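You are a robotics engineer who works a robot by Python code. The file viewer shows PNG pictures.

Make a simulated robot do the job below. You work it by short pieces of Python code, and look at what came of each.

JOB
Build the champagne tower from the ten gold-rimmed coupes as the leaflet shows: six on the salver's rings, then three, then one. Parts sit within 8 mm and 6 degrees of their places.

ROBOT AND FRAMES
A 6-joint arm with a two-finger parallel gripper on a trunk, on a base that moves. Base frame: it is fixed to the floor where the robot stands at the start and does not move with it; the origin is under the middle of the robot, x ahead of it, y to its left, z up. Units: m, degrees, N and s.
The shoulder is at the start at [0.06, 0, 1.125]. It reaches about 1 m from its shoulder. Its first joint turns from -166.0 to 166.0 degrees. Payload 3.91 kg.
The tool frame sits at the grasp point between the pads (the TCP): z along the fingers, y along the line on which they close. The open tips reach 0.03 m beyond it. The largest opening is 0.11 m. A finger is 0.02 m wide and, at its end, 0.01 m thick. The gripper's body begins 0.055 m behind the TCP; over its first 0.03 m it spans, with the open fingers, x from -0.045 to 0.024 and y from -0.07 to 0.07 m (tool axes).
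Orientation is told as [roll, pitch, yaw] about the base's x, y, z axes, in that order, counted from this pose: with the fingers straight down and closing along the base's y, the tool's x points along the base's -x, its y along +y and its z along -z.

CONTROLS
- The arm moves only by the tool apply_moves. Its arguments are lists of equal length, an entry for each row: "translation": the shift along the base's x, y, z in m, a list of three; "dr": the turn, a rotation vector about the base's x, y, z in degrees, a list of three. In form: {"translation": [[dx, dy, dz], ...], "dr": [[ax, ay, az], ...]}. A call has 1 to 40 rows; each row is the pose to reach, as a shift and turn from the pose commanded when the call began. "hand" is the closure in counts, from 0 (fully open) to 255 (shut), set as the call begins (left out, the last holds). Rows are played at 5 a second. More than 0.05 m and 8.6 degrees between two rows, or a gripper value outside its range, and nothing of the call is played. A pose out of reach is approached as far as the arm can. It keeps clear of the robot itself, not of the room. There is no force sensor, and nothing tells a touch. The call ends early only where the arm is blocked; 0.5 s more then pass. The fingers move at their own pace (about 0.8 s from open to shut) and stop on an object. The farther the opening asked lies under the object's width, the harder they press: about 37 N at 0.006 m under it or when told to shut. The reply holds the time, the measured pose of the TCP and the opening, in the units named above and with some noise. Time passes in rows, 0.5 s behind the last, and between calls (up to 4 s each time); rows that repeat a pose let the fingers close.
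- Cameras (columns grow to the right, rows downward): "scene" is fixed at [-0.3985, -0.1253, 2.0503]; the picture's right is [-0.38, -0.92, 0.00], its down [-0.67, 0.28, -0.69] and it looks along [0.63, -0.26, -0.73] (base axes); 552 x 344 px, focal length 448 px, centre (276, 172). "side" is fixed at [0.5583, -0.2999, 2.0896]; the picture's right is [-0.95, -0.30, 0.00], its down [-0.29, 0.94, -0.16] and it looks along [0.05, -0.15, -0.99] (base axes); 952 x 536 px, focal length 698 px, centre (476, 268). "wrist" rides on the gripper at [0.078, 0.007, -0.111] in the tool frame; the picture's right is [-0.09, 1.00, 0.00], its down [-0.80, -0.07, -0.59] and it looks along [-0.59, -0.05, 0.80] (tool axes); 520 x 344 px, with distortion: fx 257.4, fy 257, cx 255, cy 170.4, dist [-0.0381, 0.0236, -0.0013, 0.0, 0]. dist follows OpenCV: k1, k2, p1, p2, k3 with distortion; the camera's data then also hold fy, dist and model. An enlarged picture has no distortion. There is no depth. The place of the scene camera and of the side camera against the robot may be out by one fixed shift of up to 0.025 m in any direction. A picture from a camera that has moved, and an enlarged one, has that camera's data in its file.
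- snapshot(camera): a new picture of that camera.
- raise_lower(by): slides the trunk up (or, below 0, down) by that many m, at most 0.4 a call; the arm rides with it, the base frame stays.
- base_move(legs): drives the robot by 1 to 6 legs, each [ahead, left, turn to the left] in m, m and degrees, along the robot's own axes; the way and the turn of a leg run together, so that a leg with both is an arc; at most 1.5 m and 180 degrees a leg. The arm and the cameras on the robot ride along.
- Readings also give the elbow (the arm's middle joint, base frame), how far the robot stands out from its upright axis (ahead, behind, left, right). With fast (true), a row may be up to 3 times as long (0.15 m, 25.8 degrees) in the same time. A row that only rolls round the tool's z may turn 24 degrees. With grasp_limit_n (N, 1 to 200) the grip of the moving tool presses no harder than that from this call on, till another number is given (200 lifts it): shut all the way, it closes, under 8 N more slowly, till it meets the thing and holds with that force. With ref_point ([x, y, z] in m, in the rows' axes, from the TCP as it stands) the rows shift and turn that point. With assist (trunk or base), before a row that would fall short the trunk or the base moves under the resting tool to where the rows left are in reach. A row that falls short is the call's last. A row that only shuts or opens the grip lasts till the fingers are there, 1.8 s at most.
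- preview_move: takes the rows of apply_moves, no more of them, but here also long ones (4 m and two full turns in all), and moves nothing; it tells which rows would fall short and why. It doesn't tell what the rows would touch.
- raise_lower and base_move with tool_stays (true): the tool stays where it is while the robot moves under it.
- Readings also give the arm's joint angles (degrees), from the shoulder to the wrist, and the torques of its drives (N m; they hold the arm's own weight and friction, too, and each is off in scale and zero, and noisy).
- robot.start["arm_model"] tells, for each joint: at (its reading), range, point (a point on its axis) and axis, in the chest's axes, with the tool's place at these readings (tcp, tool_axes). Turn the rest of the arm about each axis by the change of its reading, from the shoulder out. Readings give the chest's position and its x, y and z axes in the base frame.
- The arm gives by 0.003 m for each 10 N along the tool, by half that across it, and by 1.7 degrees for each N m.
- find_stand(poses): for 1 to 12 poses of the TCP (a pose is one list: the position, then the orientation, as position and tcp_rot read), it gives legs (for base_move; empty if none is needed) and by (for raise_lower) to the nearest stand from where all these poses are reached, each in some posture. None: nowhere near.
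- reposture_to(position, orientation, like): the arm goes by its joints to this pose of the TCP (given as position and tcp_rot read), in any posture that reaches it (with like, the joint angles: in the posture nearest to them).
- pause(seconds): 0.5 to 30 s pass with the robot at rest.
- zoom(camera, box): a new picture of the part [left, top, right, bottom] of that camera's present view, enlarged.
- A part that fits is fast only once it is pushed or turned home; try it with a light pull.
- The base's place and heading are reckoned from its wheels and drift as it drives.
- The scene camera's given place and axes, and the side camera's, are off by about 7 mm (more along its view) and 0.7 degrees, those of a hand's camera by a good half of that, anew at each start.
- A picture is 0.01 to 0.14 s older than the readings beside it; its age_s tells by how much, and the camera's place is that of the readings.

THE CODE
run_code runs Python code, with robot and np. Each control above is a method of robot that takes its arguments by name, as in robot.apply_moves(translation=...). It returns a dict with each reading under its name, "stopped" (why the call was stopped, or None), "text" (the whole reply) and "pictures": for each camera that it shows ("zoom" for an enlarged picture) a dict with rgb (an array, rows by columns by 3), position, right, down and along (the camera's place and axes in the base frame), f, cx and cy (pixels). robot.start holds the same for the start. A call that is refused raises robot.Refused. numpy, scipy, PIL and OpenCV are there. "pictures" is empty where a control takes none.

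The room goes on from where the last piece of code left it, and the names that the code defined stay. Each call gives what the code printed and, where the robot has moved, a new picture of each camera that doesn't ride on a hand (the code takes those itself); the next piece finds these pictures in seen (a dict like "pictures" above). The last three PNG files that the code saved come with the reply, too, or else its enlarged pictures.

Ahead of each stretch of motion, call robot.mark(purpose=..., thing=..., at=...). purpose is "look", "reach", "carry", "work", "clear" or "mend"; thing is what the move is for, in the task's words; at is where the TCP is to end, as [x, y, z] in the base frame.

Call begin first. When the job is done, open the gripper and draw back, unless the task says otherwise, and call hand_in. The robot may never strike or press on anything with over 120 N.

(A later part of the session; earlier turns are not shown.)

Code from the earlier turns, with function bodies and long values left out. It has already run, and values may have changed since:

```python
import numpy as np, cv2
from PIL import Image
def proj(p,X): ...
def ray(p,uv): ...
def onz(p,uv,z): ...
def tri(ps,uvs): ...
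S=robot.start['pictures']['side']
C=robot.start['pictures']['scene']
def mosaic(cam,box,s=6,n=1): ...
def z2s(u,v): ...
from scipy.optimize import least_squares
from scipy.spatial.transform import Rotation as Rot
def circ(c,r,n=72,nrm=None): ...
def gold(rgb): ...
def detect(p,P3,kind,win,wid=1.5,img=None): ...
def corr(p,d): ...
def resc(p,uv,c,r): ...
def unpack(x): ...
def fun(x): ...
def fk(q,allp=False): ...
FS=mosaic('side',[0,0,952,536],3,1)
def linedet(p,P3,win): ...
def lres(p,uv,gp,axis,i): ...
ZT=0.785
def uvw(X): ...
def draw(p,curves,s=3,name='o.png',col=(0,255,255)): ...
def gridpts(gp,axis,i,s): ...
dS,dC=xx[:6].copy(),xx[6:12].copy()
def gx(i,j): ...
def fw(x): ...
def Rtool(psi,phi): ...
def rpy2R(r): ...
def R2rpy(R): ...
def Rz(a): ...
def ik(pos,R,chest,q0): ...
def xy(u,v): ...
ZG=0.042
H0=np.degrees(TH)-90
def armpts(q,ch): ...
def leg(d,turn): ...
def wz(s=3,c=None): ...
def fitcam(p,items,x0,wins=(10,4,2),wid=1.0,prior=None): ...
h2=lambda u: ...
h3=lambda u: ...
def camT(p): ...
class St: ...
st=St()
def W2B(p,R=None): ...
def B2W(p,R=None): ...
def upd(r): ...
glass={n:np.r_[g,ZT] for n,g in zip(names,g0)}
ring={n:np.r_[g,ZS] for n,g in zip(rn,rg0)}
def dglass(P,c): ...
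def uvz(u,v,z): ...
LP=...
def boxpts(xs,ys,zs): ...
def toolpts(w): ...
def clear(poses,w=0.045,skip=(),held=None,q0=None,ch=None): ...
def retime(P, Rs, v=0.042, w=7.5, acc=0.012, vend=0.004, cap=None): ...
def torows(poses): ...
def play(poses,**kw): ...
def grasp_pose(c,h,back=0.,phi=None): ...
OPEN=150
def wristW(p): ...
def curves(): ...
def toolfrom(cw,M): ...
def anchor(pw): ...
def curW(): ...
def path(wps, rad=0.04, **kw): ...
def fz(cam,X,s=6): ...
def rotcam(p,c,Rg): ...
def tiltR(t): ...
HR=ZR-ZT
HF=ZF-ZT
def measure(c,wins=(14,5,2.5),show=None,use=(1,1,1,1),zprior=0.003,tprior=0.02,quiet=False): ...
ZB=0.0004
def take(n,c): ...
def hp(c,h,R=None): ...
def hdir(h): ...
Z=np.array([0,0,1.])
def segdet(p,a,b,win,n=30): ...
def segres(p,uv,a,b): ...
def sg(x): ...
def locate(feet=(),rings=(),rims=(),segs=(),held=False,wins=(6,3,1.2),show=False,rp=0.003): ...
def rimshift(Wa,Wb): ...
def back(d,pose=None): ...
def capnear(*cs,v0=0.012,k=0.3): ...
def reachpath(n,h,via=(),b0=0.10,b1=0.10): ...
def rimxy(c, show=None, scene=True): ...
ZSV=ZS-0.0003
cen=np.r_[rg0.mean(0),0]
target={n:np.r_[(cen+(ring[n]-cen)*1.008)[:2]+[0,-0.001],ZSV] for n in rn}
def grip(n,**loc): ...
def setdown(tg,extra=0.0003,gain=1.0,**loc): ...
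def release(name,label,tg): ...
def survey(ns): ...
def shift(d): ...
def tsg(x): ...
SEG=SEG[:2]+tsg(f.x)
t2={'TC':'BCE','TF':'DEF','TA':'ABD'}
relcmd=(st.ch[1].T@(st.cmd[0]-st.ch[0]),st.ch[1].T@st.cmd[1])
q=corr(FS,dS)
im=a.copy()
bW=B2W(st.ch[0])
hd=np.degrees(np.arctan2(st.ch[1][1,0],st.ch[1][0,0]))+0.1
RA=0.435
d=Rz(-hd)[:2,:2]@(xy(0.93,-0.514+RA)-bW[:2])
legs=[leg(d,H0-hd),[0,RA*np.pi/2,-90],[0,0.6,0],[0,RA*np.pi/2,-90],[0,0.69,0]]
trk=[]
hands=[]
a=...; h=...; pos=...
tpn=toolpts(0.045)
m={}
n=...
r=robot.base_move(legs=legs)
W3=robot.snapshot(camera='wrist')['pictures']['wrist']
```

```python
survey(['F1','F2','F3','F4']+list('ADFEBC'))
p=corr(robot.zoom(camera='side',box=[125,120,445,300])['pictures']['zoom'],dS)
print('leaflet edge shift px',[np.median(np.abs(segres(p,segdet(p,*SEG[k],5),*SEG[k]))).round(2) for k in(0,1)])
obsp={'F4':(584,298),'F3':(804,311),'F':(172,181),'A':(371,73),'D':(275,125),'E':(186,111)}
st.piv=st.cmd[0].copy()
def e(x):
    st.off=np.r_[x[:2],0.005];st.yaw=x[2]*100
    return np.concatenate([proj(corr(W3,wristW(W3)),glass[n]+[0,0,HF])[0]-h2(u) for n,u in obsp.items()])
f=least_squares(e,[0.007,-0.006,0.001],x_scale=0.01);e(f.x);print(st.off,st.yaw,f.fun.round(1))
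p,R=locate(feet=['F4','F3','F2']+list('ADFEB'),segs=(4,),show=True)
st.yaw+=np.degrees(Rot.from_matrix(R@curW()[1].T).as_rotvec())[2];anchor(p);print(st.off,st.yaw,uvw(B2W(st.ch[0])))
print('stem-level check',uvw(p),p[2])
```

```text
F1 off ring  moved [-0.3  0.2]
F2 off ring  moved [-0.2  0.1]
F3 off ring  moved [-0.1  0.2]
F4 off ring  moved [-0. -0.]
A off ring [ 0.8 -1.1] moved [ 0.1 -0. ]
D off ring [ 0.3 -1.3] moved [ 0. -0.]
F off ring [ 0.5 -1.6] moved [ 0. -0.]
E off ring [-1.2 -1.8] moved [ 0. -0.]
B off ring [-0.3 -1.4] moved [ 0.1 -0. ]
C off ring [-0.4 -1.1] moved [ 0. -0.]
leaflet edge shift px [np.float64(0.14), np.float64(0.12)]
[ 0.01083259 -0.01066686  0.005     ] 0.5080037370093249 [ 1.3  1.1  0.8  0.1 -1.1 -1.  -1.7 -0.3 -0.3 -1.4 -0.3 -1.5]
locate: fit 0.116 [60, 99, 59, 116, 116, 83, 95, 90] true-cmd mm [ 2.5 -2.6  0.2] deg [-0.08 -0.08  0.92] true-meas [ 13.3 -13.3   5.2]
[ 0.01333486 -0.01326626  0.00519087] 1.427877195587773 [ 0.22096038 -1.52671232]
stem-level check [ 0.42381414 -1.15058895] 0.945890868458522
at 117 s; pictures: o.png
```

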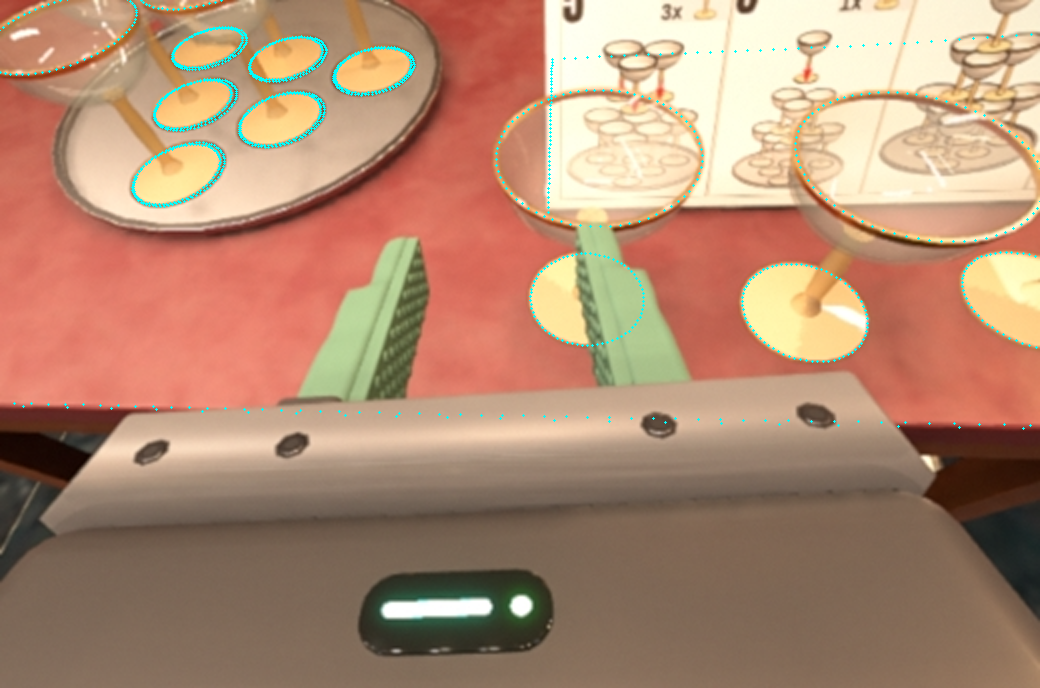

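```python
c=glass['F3'];outs=[]
for zc,items in((0.115,[(0.1155,0.0473,(0,255,255)),(0.1155,0.0450,(0,255,0))]),(0.0,[(0.0,0.0361,(0,255,255)),(0.002,0.0361,(0,255,0))])):
    u=proj(st.W,c+[0,0,zc])[0];p=corr(wz(3.4 if zc else 6,u),st.x);s=2
    im=cv2.resize(p['rgb'],None,fx=s,fy=s,interpolation=cv2.INTER_CUBIC)
    for z,r_,col in items:
        for u in (proj(p,circ(c+[0,0,z],r_,60))+.5)*s-.5:cv2.circle(im,(int(round(u[0])),int(round(u[1]))),1,col,-1)
    outs.append(im);print('mm/px',np.linalg.norm(c+[0,0,zc]-p['position'])/p['f']/s*1000)
Image.fromarray(np.hstack(outs)).save('a.png')
```

```text
mm/px 0.1653446271372131
mm/px 0.11976089872930139
at 117 s; pictures: none, as the robot has not moved
```

View /workdir/runs/start0/a.png

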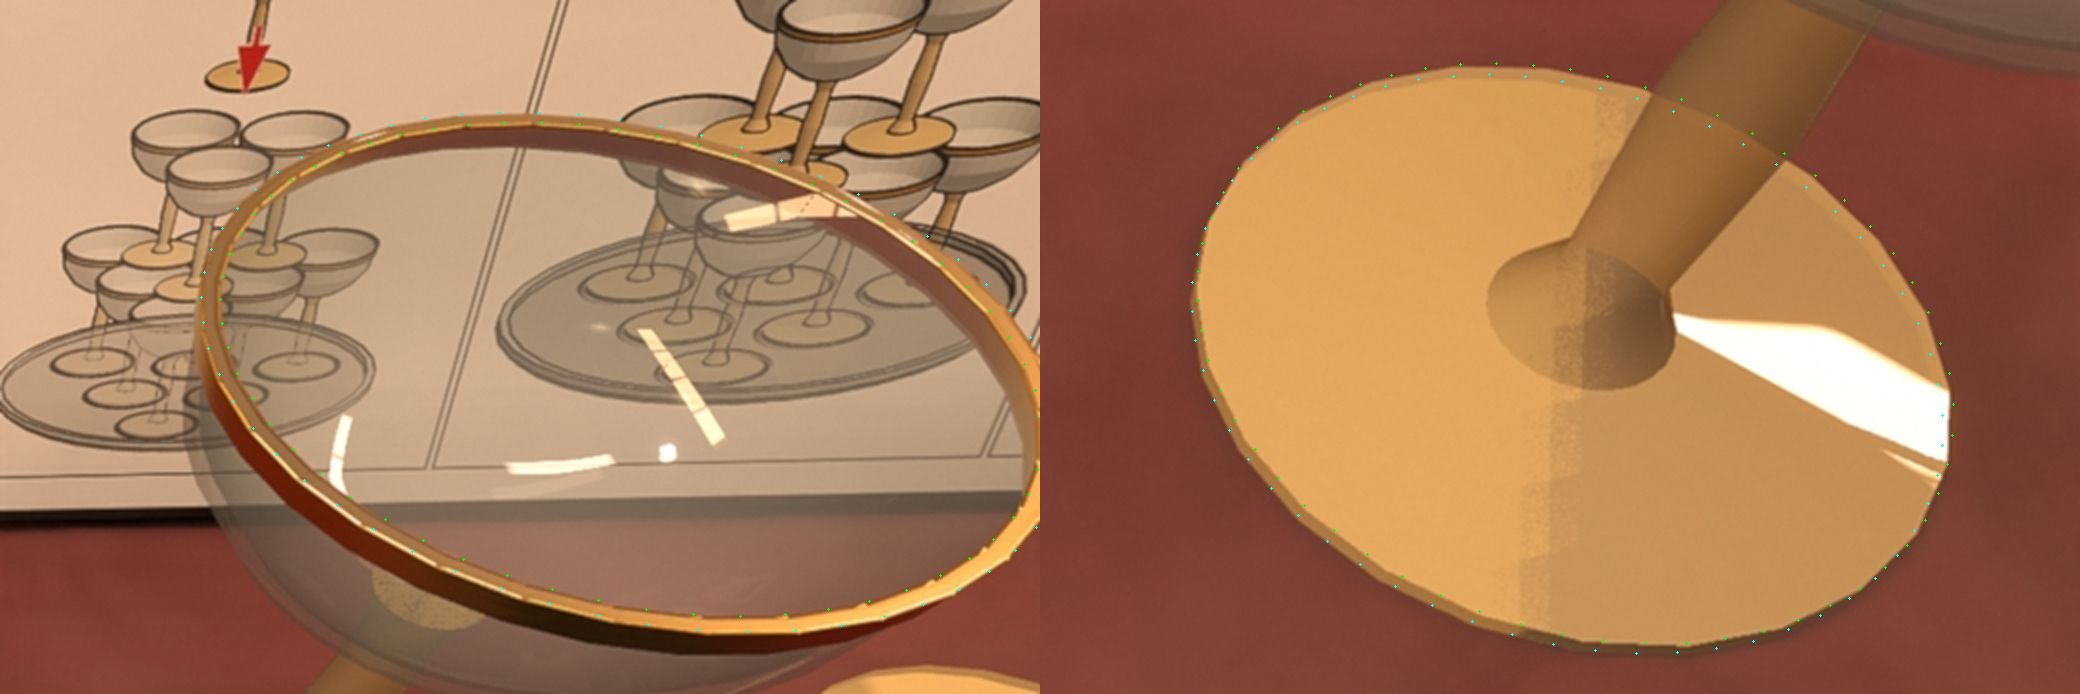

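```python
HT=0.1152
for k,v in t2.items():target[k]=np.r_[np.mean([glass[n][:2] for n in v],0),ZSV+HT]
c2=np.mean([target[k] for k in t2],0)
for k in t2:
    ideal=np.mean([ring[n][:2] for n in t2[k]],0)
    target[k][:2]=cen[:2]+(ideal-cen[:2])*1.012+[0,-0.0007];print(k,((target[k][:2]-ideal)*1000).round(1),uvw(target[k]).round(3))
target['TOP']=np.r_[cen[:2]+[0,-0.0005],ZSV+2*HT]
g=grasp_pose(glass['F4'],184)
poses=path([curW(),back(0.125,g),g],rad=0.05,v=0.035);print(len(poses));clear(poses);clear(poses[:-4])
robot.mark(purpose='reach',thing='coupe 7',at=W2B(g[0]).tolist())
r=play(poses)
p,R=locate(feet=['F4','F3']+list('ADFEB'),show=True)
print('stem in tool',(R.T@(glass['F4']+[0,0,ZG]-p)).round(4))
```

```text
TC [-0.6 -0.5] [ 0.114 -0.756]
TF [ 0.1 -1.4] [ 0.137 -0.852]
TA [ 0.5 -0.3] [ 0.209 -0.784]
9
clear: [('hand-F4', (0.0103, 8)), ('hand-table', (0.0239, 8)), ('hand-F3', (0.027, 8)), ('hand-leaf', (0.0606, 8)), ('arm-F3', (0.0913, 8)), ('arm-F4', (0.1004, 8))]
q min [ 51.  62.   0.  97. 109.  64.   1.] max [ 66.  77.   0. 116. 122.  68.   6.] step 4.4
clear: [('hand-F4', (0.0186, 4)), ('hand-table', (0.048, 4)), ('hand-F3', (0.0603, 4)), ('hand-leaf', (0.1233, 4)), ('arm-F3', (0.1501, 4)), ('arm-F4', (0.1607, 4))]
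q min [ 59.  62.   0. 103. 109.  67.   1.] max [ 66.  74.   0. 116. 116.  68.   3.] step 4.4
t 119.2 rows 9 err mm [-1.5 -1.1 -0.2] deg [ 0.14 -0.05  0.02] w 0.0454 q [51.4, 77.0, 0.0, 96.7, 121.8, 64.7, 5.6] chz 1.1249 stopped None
locate: fit 0.133 [27, 45, 44, 77, 15, 15] true-cmd mm [-1.3  0.4 -1. ] deg [ 0.05 -0.1  -0.  ] true-meas [ 10.7 -12.2   4.4]
stem in tool [0.0006 0.0009 0.0067]
at 119 s; pictures: scene, side, o.png
```

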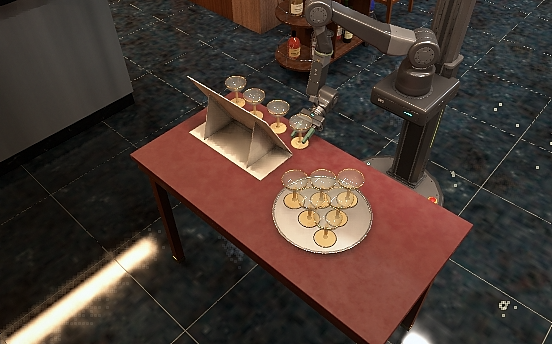

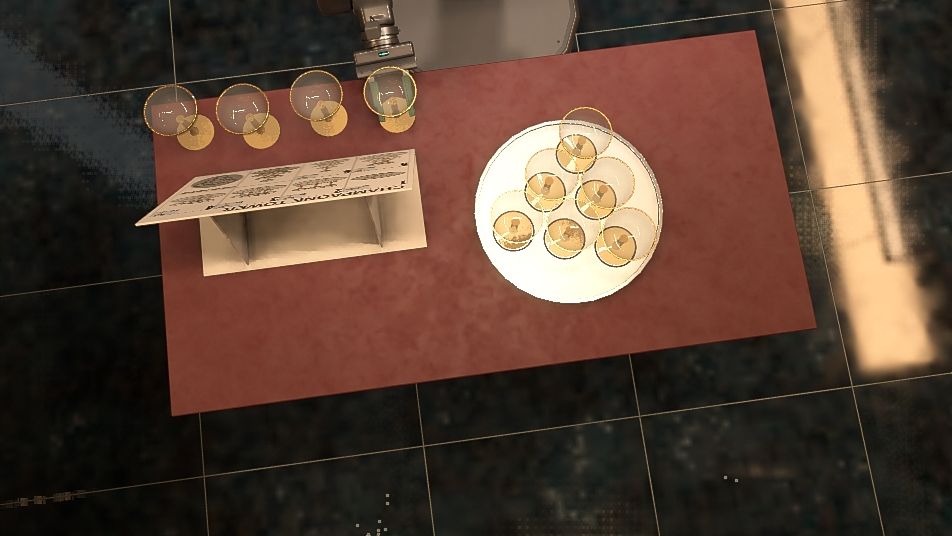

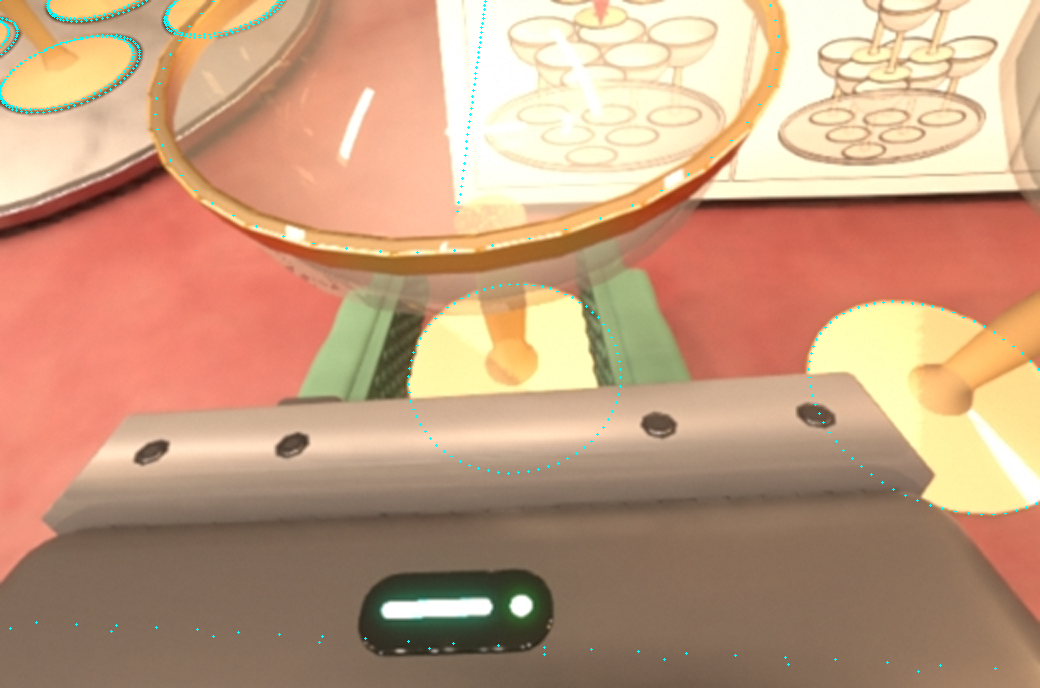

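```python
def grip(n,**loc):
    p,R=st.true;e=R.T@(glass[n]+[0,0,ZG]-p);cp,cR=curW()
    d=cR[:,1]*e[1] if abs(e[1])>0.0006 else 0*cp
    r=play([(cp+d,cR)]*(2 if np.any(d) else 1),hand=255,grasp_limit_n=15)
    if r['width']>0.014:r=play([curW()])
    cg,Rg=measure(glass[n],zprior=0.001)
    p,R=locate(**loc)
    st.held=R.T@(np.r_[cg[:2],glass[n][2]]-p);st.Rg=R;st.c0=glass.pop(n);st.Wg=robot.snapshot(camera='wrist')['pictures']['wrist']
    print('held',st.held.round(4))
grip('F4',feet=['F3']+list('ADFEB'))
def tilt_now():
    return np.degrees(Rot.from_matrix(st.Rg@curW()[1].T).as_rotvec()).round(2)
H2=180+36
tg=target['TC'];hov=tg+0.005*Z
wps=[curW(),hp(st.c0+uvz(-0.012,-0.004,0.09),184),hp(uvz(0.33,-0.985,ZT+0.16),196),hp(tg+0.035*Z-hdir(H2)*0.02,H2),hp(hov,H2)]
poses=path(wps,rad=[0.06,0.08,0.045],v=0.04);print(len(poses));clear(poses,w=0.012,held=st.held);clear(poses[:-3],w=0.012,held=st.held)
print(np.array([np.r_[uvw(p+R@st.held),(p+R@st.held)[2]-ZT] for p,R in poses]).round(3))
Image.fromarray(st.Wg['rgb']).save('o.png')
```

```text
t 121.8 rows 2 err mm [-0.  -1.4 -0.8] deg [-0.05  0.1   0.18] w 0.0114 q [51.5, 76.8, 0.0, 96.6, 121.5, 64.5, 6.1] chz 1.1249 stopped None
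measure: foot-guess mm [-0.2 -0.  -0.2] rim [-0.   0.1 -0.2] tilt deg [-0.04  0.07] inliers [72, 58, 62, 60]
locate: fit 0.099 [49, 43, 83, 17, 17] true-cmd mm [-1.   0.9 -1. ] deg [-0.1   0.05  0.07] true-meas [  9.4 -11.4   5. ]
held [-0.0384 -0.0005  0.0223]
18
clear: [('held-B', (0.0062, 17)), ('held-C', (0.0062, 17)), ('held-E', (0.0064, 17)), ('hand-F3', (0.0237, 0)), ('held-D', (0.0276, 15)), ('hand-A', (0.0281, 17))]
q min [  3.  52.   0.  69. 109.  39.   6.] max [ 51.  75.   0. 108. 124.  64.  47.] step 5.3
clear: [('hand-F3', (0.0237, 0)), ('held-E', (0.0302, 14)), ('held-B', (0.0302, 14)), ('held-C', (0.0302, 14)), ('held-D', (0.0303, 14)), ('hand-table', (0.0334, 0))]
q min [  5.  52.   0.  74. 109.  40.   6.] max [ 51.  75.   0. 108. 124.  64.  47.] step 5.3
[[ 0.455 -1.032  0.011]
 [ 0.452 -1.032  0.032]
 [ 0.444 -1.031  0.063]
 [ 0.424 -1.025  0.096]
 [ 0.396 -1.013  0.12 ]
 [ 0.364 -0.998  0.138]
 [ 0.332 -0.978  0.15 ]
 [ 0.302 -0.954  0.157]
 [ 0.274 -0.927  0.159]
 [ 0.247 -0.899  0.158]
 [ 0.22  -0.87   0.157]
 [ 0.193 -0.842  0.156]
 [ 0.168 -0.817  0.156]
 [ 0.148 -0.795  0.155]
 [ 0.132 -0.778  0.149]
 [ 0.122 -0.766  0.139]
 [ 0.117 -0.759  0.13 ]
 [ 0.114 -0.756  0.125]]
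at 122 s; pictures: scene, side, o.png
```

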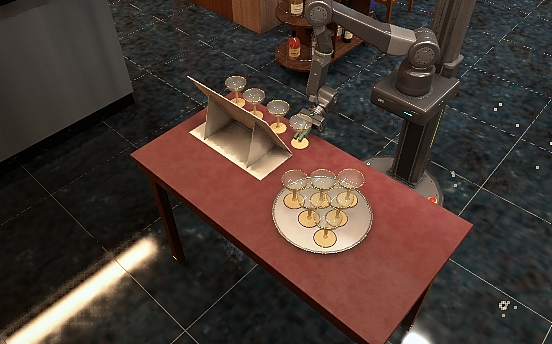

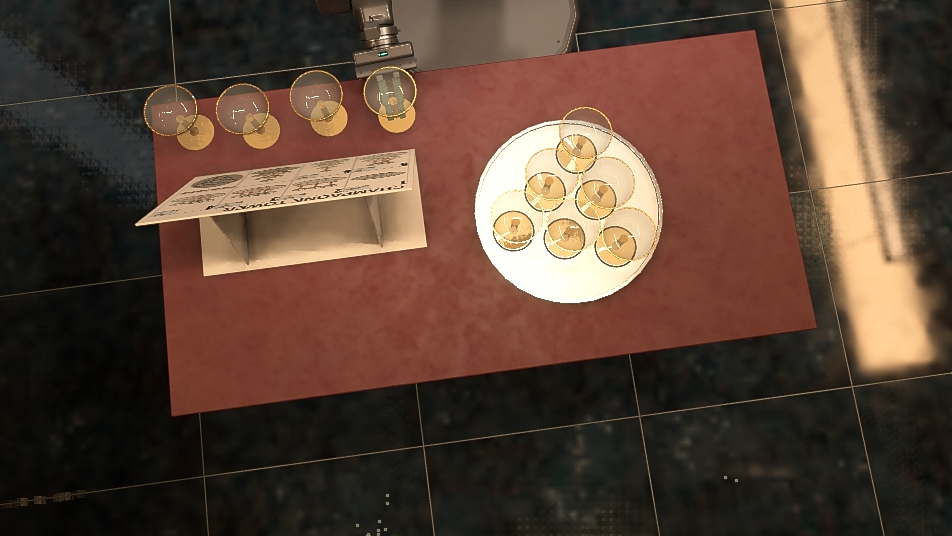

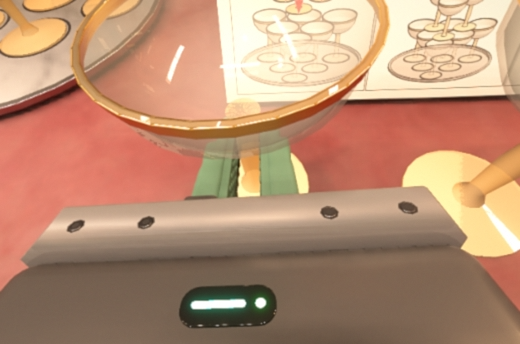

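```python
st.off=st.off+[-0.001,0.0007,-0.001]
hov=tg+0.005*Z
wps=[curW(),hp(st.c0+uvz(-0.012,-0.004,0.09),184),hp(uvz(0.33,-0.985,ZT+0.16),196),hp(tg+0.035*Z-hdir(H2)*0.02,H2),hp(hov,H2)]
poses=path(wps,rad=[0.06,0.08,0.045],v=0.04)
robot.mark(purpose='carry',thing='coupe 7',at=W2B(hp(tg,H2)[0]).tolist())
r=play(poses)
cg,Rg=measure(hov,show='m.png',wins=(14,5,2.5))
p,R=locate(feet='CBE',segs=(2,3),held=True,show=True)
print('foot-target',((p+R@st.held-tg)*1000).round(1),'slip px',rimshift(st.Wg,st.W),'fixed cams',((cg-[0,0,ZB]-tg)*1000).round(1))
```

```text
t 126.0 rows 18 err mm [-0.7  0.6 -1.7] deg [ 0.23 -0.13 -0.05] w 0.0114 q [3.0, 64.4, 0.0, 69.4, 111.0, 39.1, 46.3] chz 1.1259 stopped None
measure: foot-guess mm [-2.8  2.6 -0.1] rim [-3.3  2.4 -0.1] tilt deg [ 0.08 -0.23] inliers [70, 27, 69, 60]
locate: fit 0.086 [6, 7, 71, 69] true-cmd mm [-3.5  3.5 -0.6] deg [0.71 0.12 0.06] true-meas [  3.9 -20.6   5.3]
foot-target [-3.6  4.   4.4] slip px -2.842170943040401e-14 fixed cams [-2.8  2.6  4.5]
at 126 s; pictures: scene, side, m.png, o.png
```

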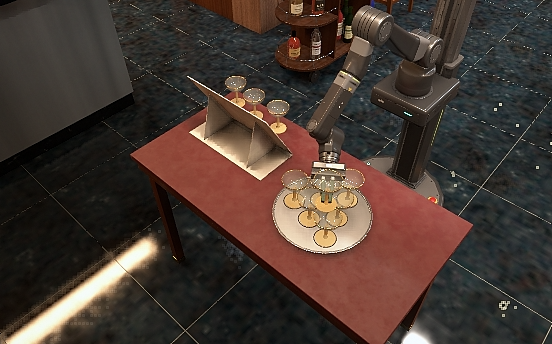

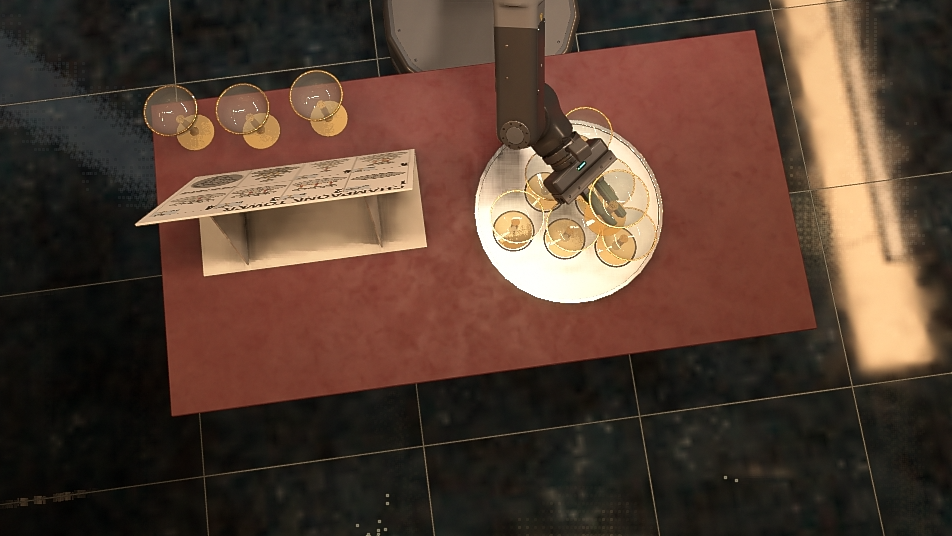

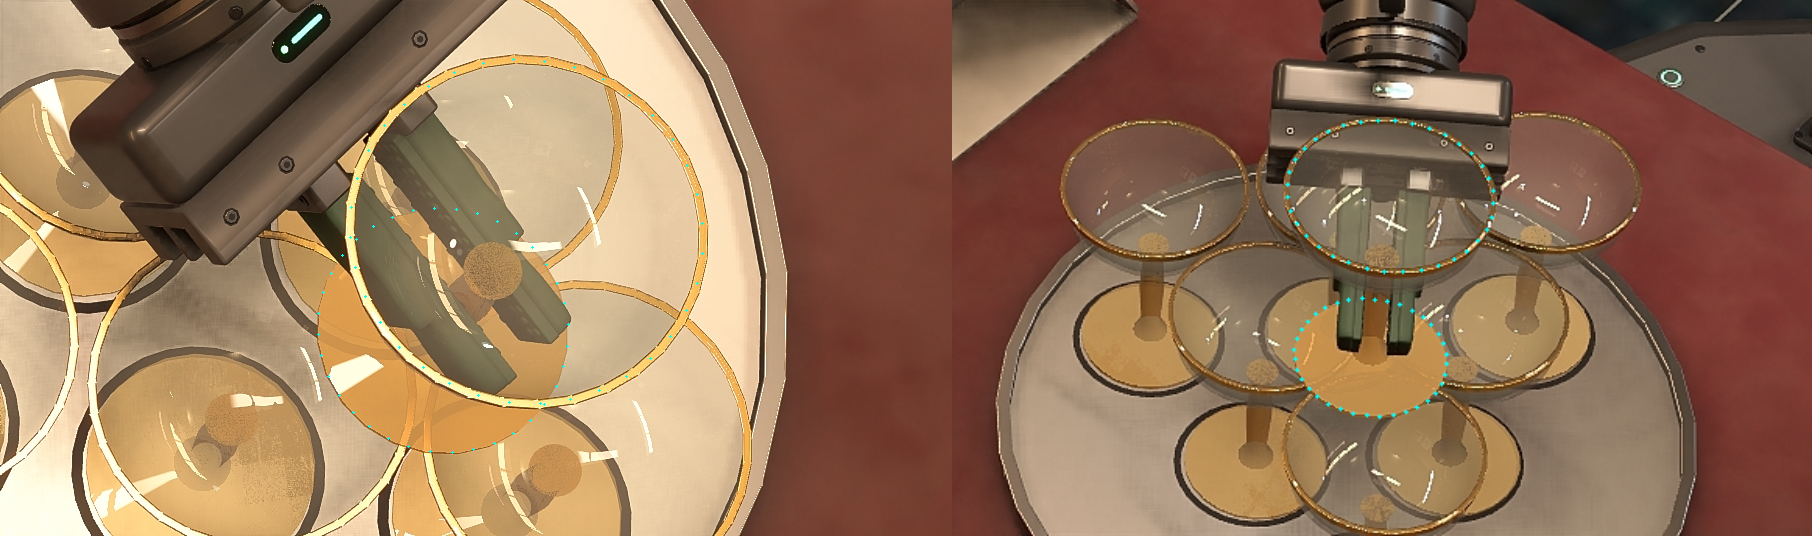

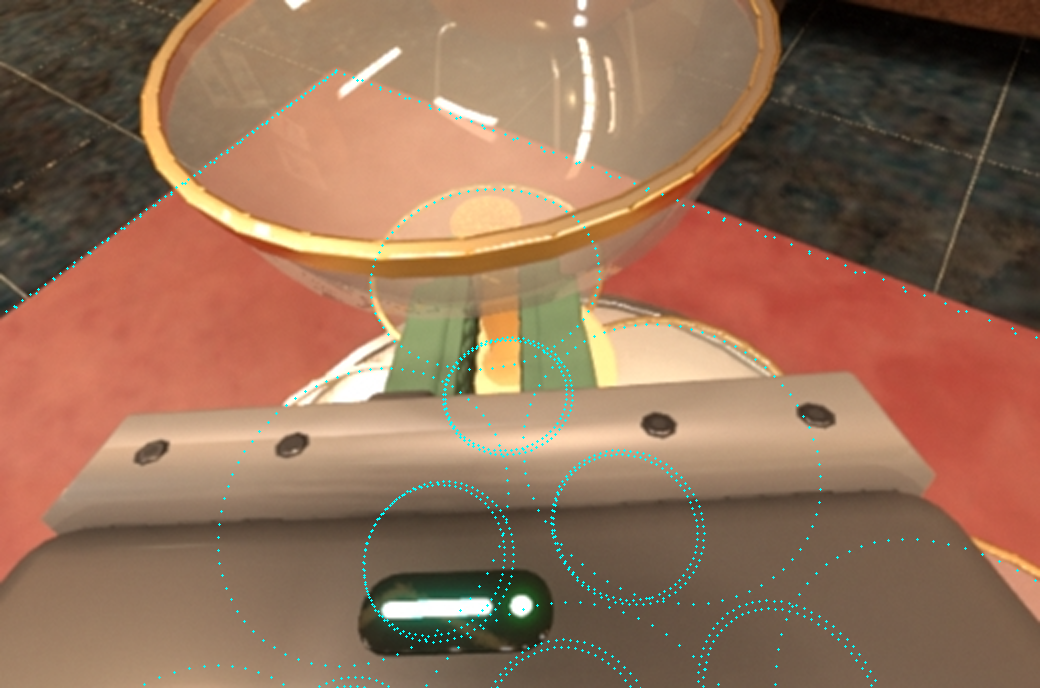

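```python
def held_err(tg,guess,**kw):
    cg,Rg=measure(guess,**kw);mid=cg+Rg@[0,0,HR*0.6]-[0,0,HR*0.6]
    st.cg=cg;e=np.r_[mid[:2],cg[2]-ZB]-tg;print('held-target mm',(e*1000).round(1));return e
def settle(tg,e,extra=0.0):
    d=-e;d[2]-=extra;tq0=np.array(st.r['joint torques'])
    r=play(shift(d));e=held_err(tg,tg+[0,0,ZB],wins=(8,4,2.5),show='m.png',zprior=0.01)
    st.W=robot.snapshot(camera='wrist')['pictures']['wrist'];print('slip',round(rimshift(st.Wg,st.W),1),'dtq',(np.array(r['joint torques'])-tq0).round(1));return e
e=held_err(tg,cg,wins=(5,2.5),zprior=0.01)
e=settle(tg,e)
def check(ns):
    for n in ns:
        cg,Rg=measure(glass[n]+[0,0,ZB],use=(1,0,1,0),tprior=1e-4,wins=(4,2.5),quiet=True,zprior=0.002)
        print(n,((cg-[0,0,ZB]-glass[n])*1000).round(1),end='; ')
    print()
check('BCE')
```

```text
measure: foot-guess mm [0. 0. 0.] rim [-0.5 -0.1  0. ] tilt deg [ 0.08 -0.24] inliers [70, 25, 67, 60]
held-target mm [-3.1  2.5  4.5]
t 126.8 rows 3 err mm [-1.4 -0.9 -0.5] deg [ 0.19 -0.11 -0.06] w 0.0114 q [3.3, 64.6, 0.0, 70.1, 111.8, 39.6, 45.0] chz 1.1259 stopped None
measure: foot-guess mm [ 0.6 -1.2  0.4] rim [ 0.2 -1.4  0.4] tilt deg [ 0.09 -0.22] inliers [68, 30, 64, 59]
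held-target mm [ 0.3 -1.3  0.4]
slip -0.0 dtq [-0.3  1.1 -0.5 -0.1 -0.3 -0.1  0.1]
B [-0.  -0.1  0. ]; C [-0.   0.   0.1]; E [-0.  -0.1 -0.2];
at 127 s; pictures: scene, side, m.png
```

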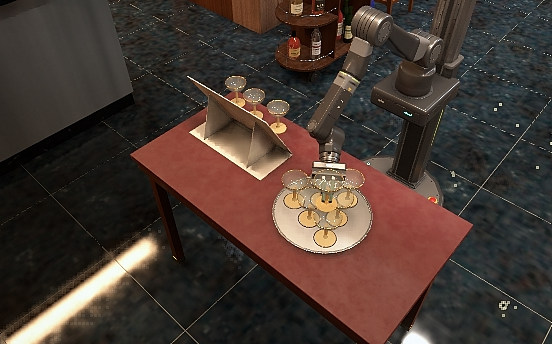

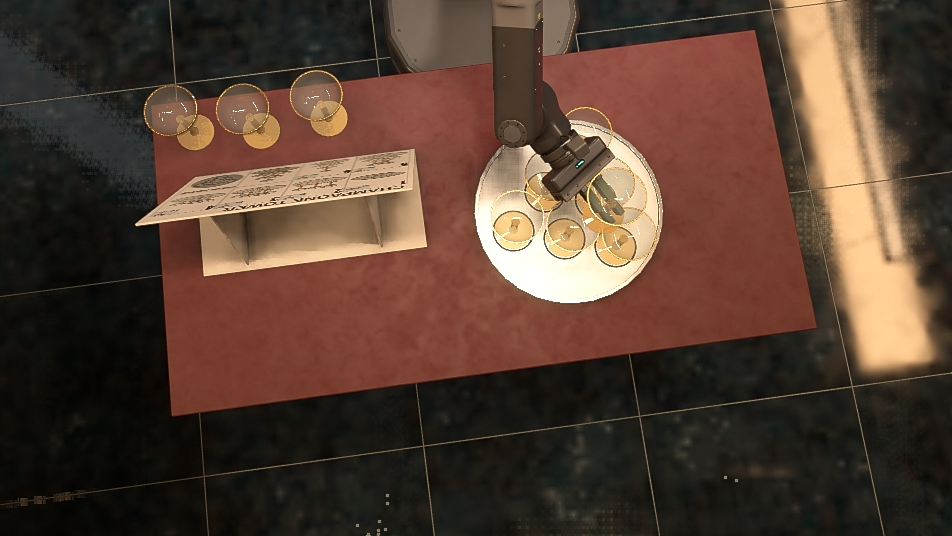

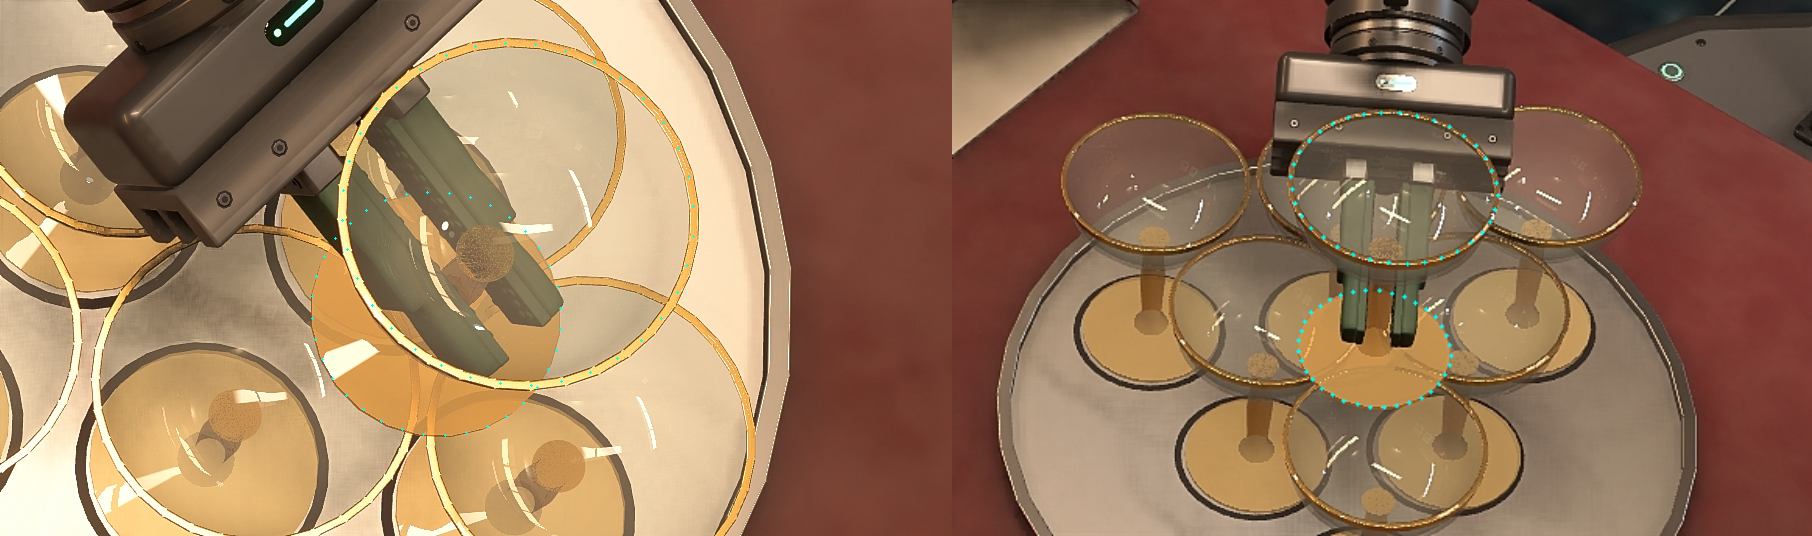

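```python
def release2(name,label,tg):
    robot.mark(purpose='clear',thing=label,at=W2B(back(0.11)[0]).tolist())
    c0=st.cg.copy();play([curW()],hand=OPEN)
    Wb=robot.snapshot(camera='wrist')['pictures']['wrist']
    cg,Rg=measure(c0,wins=(8,4,2.5),show='m.png',zprior=0.01)
    glass[name]=np.r_[(cg+Rg@[0,0,HR])[:2],cg[2]-ZB]
    print('released: shift px',round(rimshift(st.W,Wb),1),'off target mm',((glass[name]-tg)*1000).round(1))
release2('TC','coupe 7',tg);check('BCE')
g=grasp_pose(glass['F3'],180)
poses=path([curW(),back(0.13),(uvz(0.42,-1.12,ZT+0.175),None),back(0.14,g),g],rad=[0.07,0.1,0.06],v=0.042);print(len(poses));clear(poses);clear(poses[4:-4])
print(np.array([np.r_[uvw(p),p[2]-ZT] for p,R in poses]).round(3))
```

```text
t 127.8 rows 1 err mm [-1.2 -1.3 -0.3] deg [ 0.08 -0.16  0.03] w 0.0453 q [3.3, 64.6, 0.0, 70.2, 111.7, 39.6, 45.1] chz 1.1259 stopped None
measure: foot-guess mm [ 0.  -0.2  0. ] rim [-0.1  0.   0. ] tilt deg [-0.11 -0.08] inliers [70, 24, 69, 52]
released: shift px 2.0 off target mm [ 0.5 -1.2  0.4]
B [-0.  -0.1  0. ]; C [-0.  -0.   0.1]; E [-0.   0.  -0.2]; 
23
clear: [('hand-F3', (0.0103, 22)), ('hand-TC', (0.0157, 0)), ('hand-table', (0.024, 22)), ('hand-D', (0.0272, 0)), ('hand-F', (0.0273, 0)), ('hand-A', (0.0275, 0))]
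q min [ 4. 52.  0. 71. 99. 40. 11.] max [ 73.  76.   0. 112. 111.  65.  45.] step 6.4
clear: [('hand-F3', (0.0187, 14)), ('hand-table', (0.0481, 14)), ('hand-D', (0.0664, 0)), ('hand-F', (0.0666, 0)), ('hand-F2', (0.0721, 14)), ('hand-A', (0.0742, 0))]
q min [15. 52.  0. 88. 99. 50. 11.] max [ 73.  72.   0. 112. 109.  65.  38.] step 6.4
[[ 0.126 -0.772  0.168]
 [ 0.137 -0.788  0.176]
 [ 0.156 -0.813  0.188]
 [ 0.179 -0.845  0.2  ]
 [ 0.205 -0.877  0.206]
 [ 0.232 -0.908  0.206]
 [ 0.26  -0.939  0.202]
 [ 0.287 -0.97   0.197]
 [ 0.314 -1.001  0.192]
 [ 0.342 -1.032  0.188]
 [ 0.37  -1.063  0.183]
 [ 0.4   -1.09   0.176]
 [ 0.432 -1.114  0.165]
 [ 0.467 -1.133  0.152]
 [ 0.502 -1.148  0.137]
 [ 0.538 -1.16   0.12 ]
 [ 0.573 -1.16   0.099]
 [ 0.587 -1.134  0.08 ]
 [ 0.588 -1.106  0.069]
 [ 0.588 -1.083  0.059]
 [ 0.588 -1.066  0.052]
 [ 0.588 -1.054  0.048]
 [ 0.588 -1.048  0.045]]
at 128 s; pictures: scene, side, m.png
```

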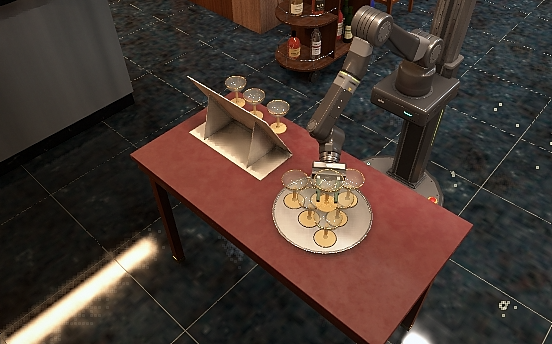

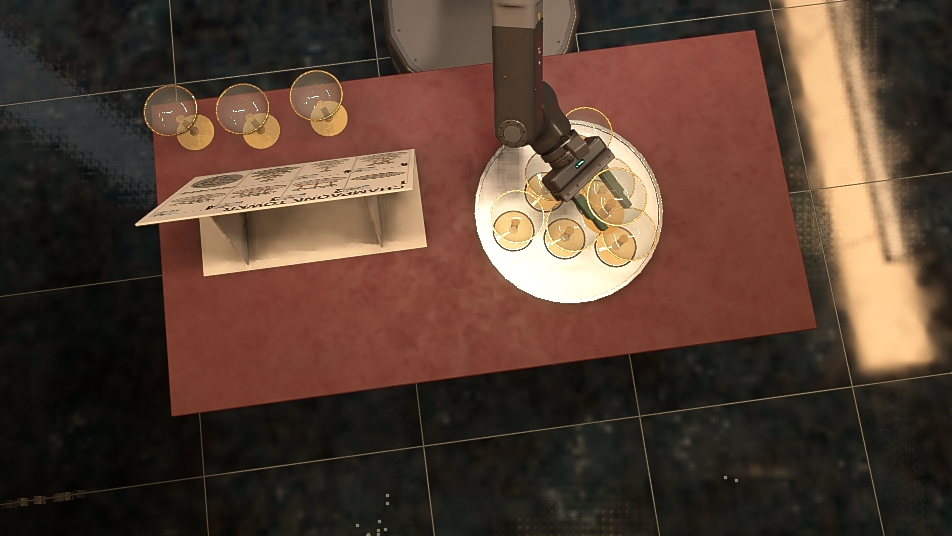

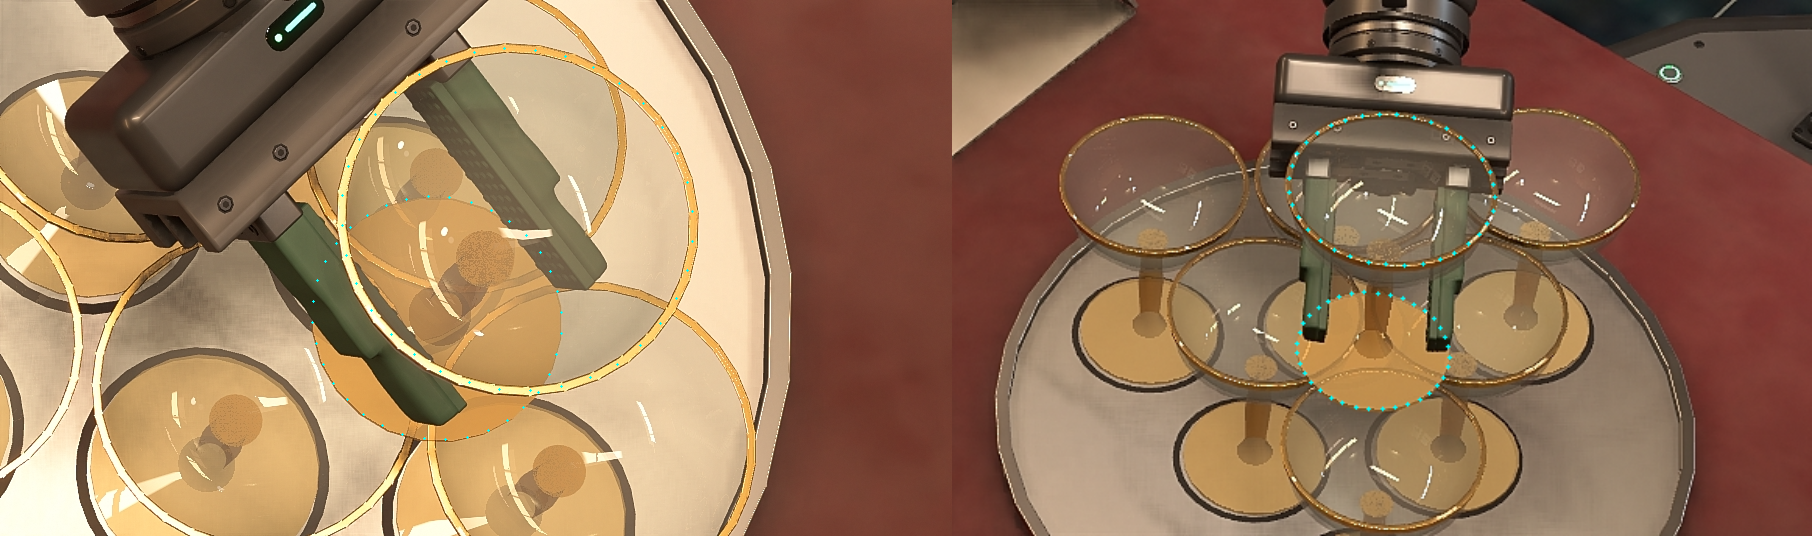

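```python
HT=0.1156
target['TF']+= [0.0003,-0.0009,0.0004];target['TA']+=[0.0004,-0.0005,0.0004];target['TOP'][2]=ZSV+2*HT
robot.mark(purpose='reach',thing='coupe 8',at=W2B(g[0]).tolist())
r=play(poses)
p,R=locate(feet=['F3','F2']+list('ADF'),show=True)
print('stem in tool',(R.T@(glass['F3']+[0,0,ZG]-p)).round(4));check(['TC','A','D','F'])
```

```text
t 133.4 rows 23 err mm [-0.2 -1.8  0.9] deg [0.09 0.04 0.2 ] w 0.0453 q [60.7, 75.7, 0.0, 83.0, 108.9, 59.4, 21.5] chz 1.1244 stopped None
locate: fit 0.096 [27, 75, 32] true-cmd mm [ 0.5 -1.9  0.6] deg [0.25 0.06 0.23] true-meas [ 9.1 -9.9  3.9]
stem in tool [0.0001 0.0004 0.01  ]
TC [-0.  -0.1 -0.2]; A [-0.  -0.  -0.1]; D [ 0.  -0.1 -0.2]; F [-0.  -0.  -0.1];
at 133 s; pictures: scene, side, o.png
```

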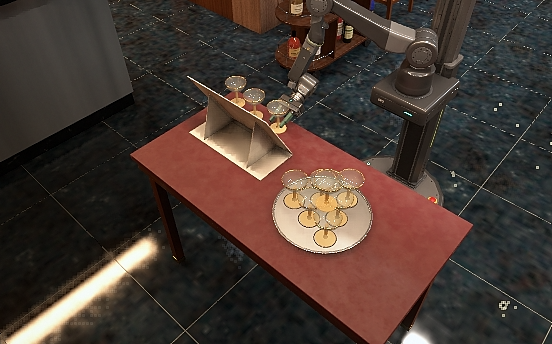

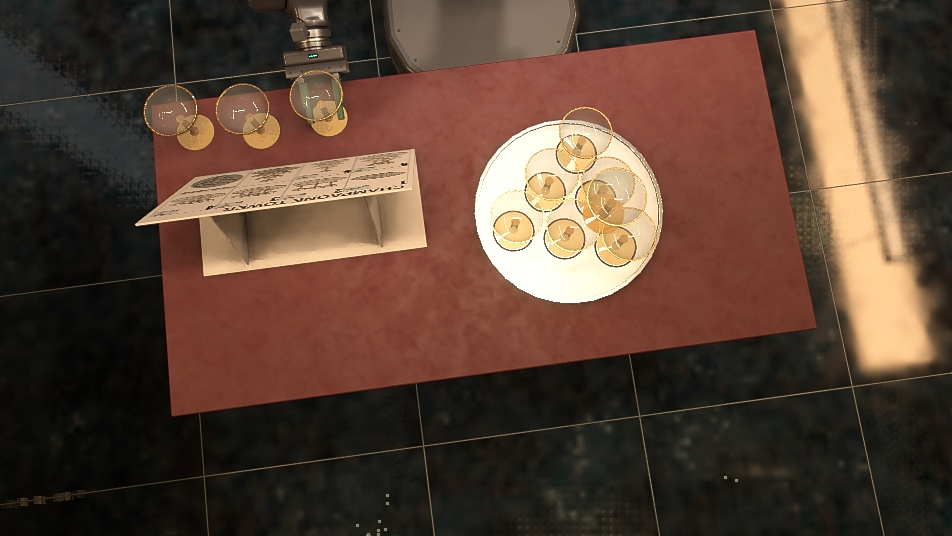

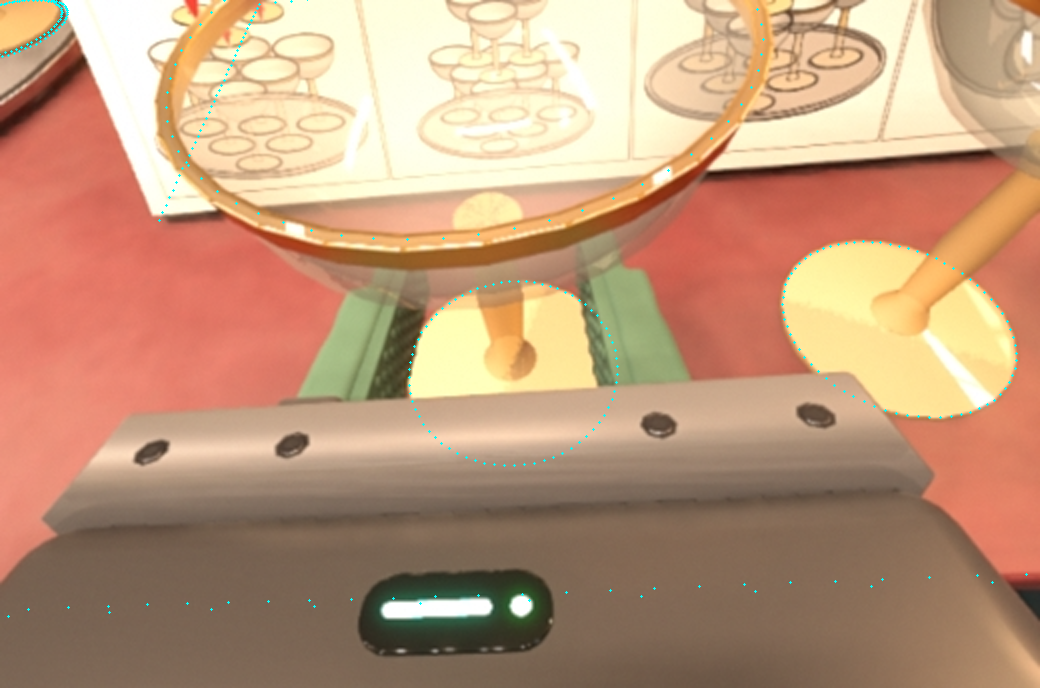

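```python
grip('F3',feet=['F2','F'])
BIAS=np.array([0.0025,-0.0018,0.0003])
tg=target['TF'];aw=tg-glass['TC'];aw[2]=0;aw/=np.linalg.norm(aw);hov=tg+0.005*Z+aw*0.003
wps=[curW(),hp(st.c0+uvz(-0.015,-0.004,0.085),180),hp(uvz(0.38,-1.02,ZT+0.16),195),hp(tg+BIAS+0.035*Z-hdir(H2+5)*0.04,H2),hp(hov+BIAS,H2)]
poses=path(wps,rad=[0.06,0.08,0.045],v=0.04);print(len(poses));clear(poses,w=0.012,held=st.held);clear(poses[:-3],w=0.012,held=st.held)
if st.r['width']<0.014:
    robot.mark(purpose='carry',thing='coupe 8',at=W2B(hp(tg,H2)[0]).tolist())
    r=play(poses)
    e=held_err(tg,hov,show='m.png',wins=(14,5,2.5),zprior=0.01)
    print('slip',rimshift(st.Wg,robot.snapshot(camera='wrist')['pictures']['wrist']))
```

```text
t 135.8 rows 1 err mm [-0.4 -1.6  1. ] deg [0.14 0.18 0.28] w 0.0115 q [60.7, 75.8, 0.0, 83.0, 108.9, 59.5, 21.7] chz 1.1244 stopped None
measure: foot-guess mm [-0.3 -0.5 -0.1] rim [-0.3 -0.3 -0.1] tilt deg [-0.11 -0.  ] inliers [70, 58, 64, 50]
locate: fit 0.084 [74] true-cmd mm [ 0.2 -1.8  0.8] deg [0.1  0.09 0.35] true-meas [  9.  -10.1   4. ]
held [-0.0392  0.0002  0.0253]
19
clear: [('held-D', (0.0069, 18)), ('held-F', (0.0069, 18)), ('held-E', (0.0069, 18)), ('held-TC', (0.0111, 18)), ('hand-F', (0.0306, 18)), ('hand-D', (0.0312, 18))]
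q min [  8.  51.   0.  84. 109.  47.  21.] max [ 60.  74.   0. 107. 118.  59.  32.] step 5.1
clear: [('held-D', (0.0268, 15)), ('held-F', (0.0268, 15)), ('held-E', (0.029, 15)), ('hand-table', (0.0334, 0)), ('held-F2', (0.0402, 0)), ('hand-F2', (0.041, 0))]
q min [ 11.  51.   0.  84. 109.  49.  21.] max [ 60.  74.   0. 107. 115.  59.  32.] step 5.1
t 140.4 rows 19 err mm [-2.  -0.6  1.2] deg [-0.   -0.23  0.22] w 0.0115 q [8.1, 58.6, 0.0, 88.7, 118.3, 47.7, 30.7] chz 1.1252 stopped None
measure: foot-guess mm [-0.  -2.5  1.8] rim [-1.  -2.2  1.8] tilt deg [-0.14 -0.5 ] inliers [69, 30, 68, 55]
held-target mm [ 1.2 -4.7  6.4]
slip -2.842170943040401e-14
at 140 s; pictures: scene, side, m.png
```

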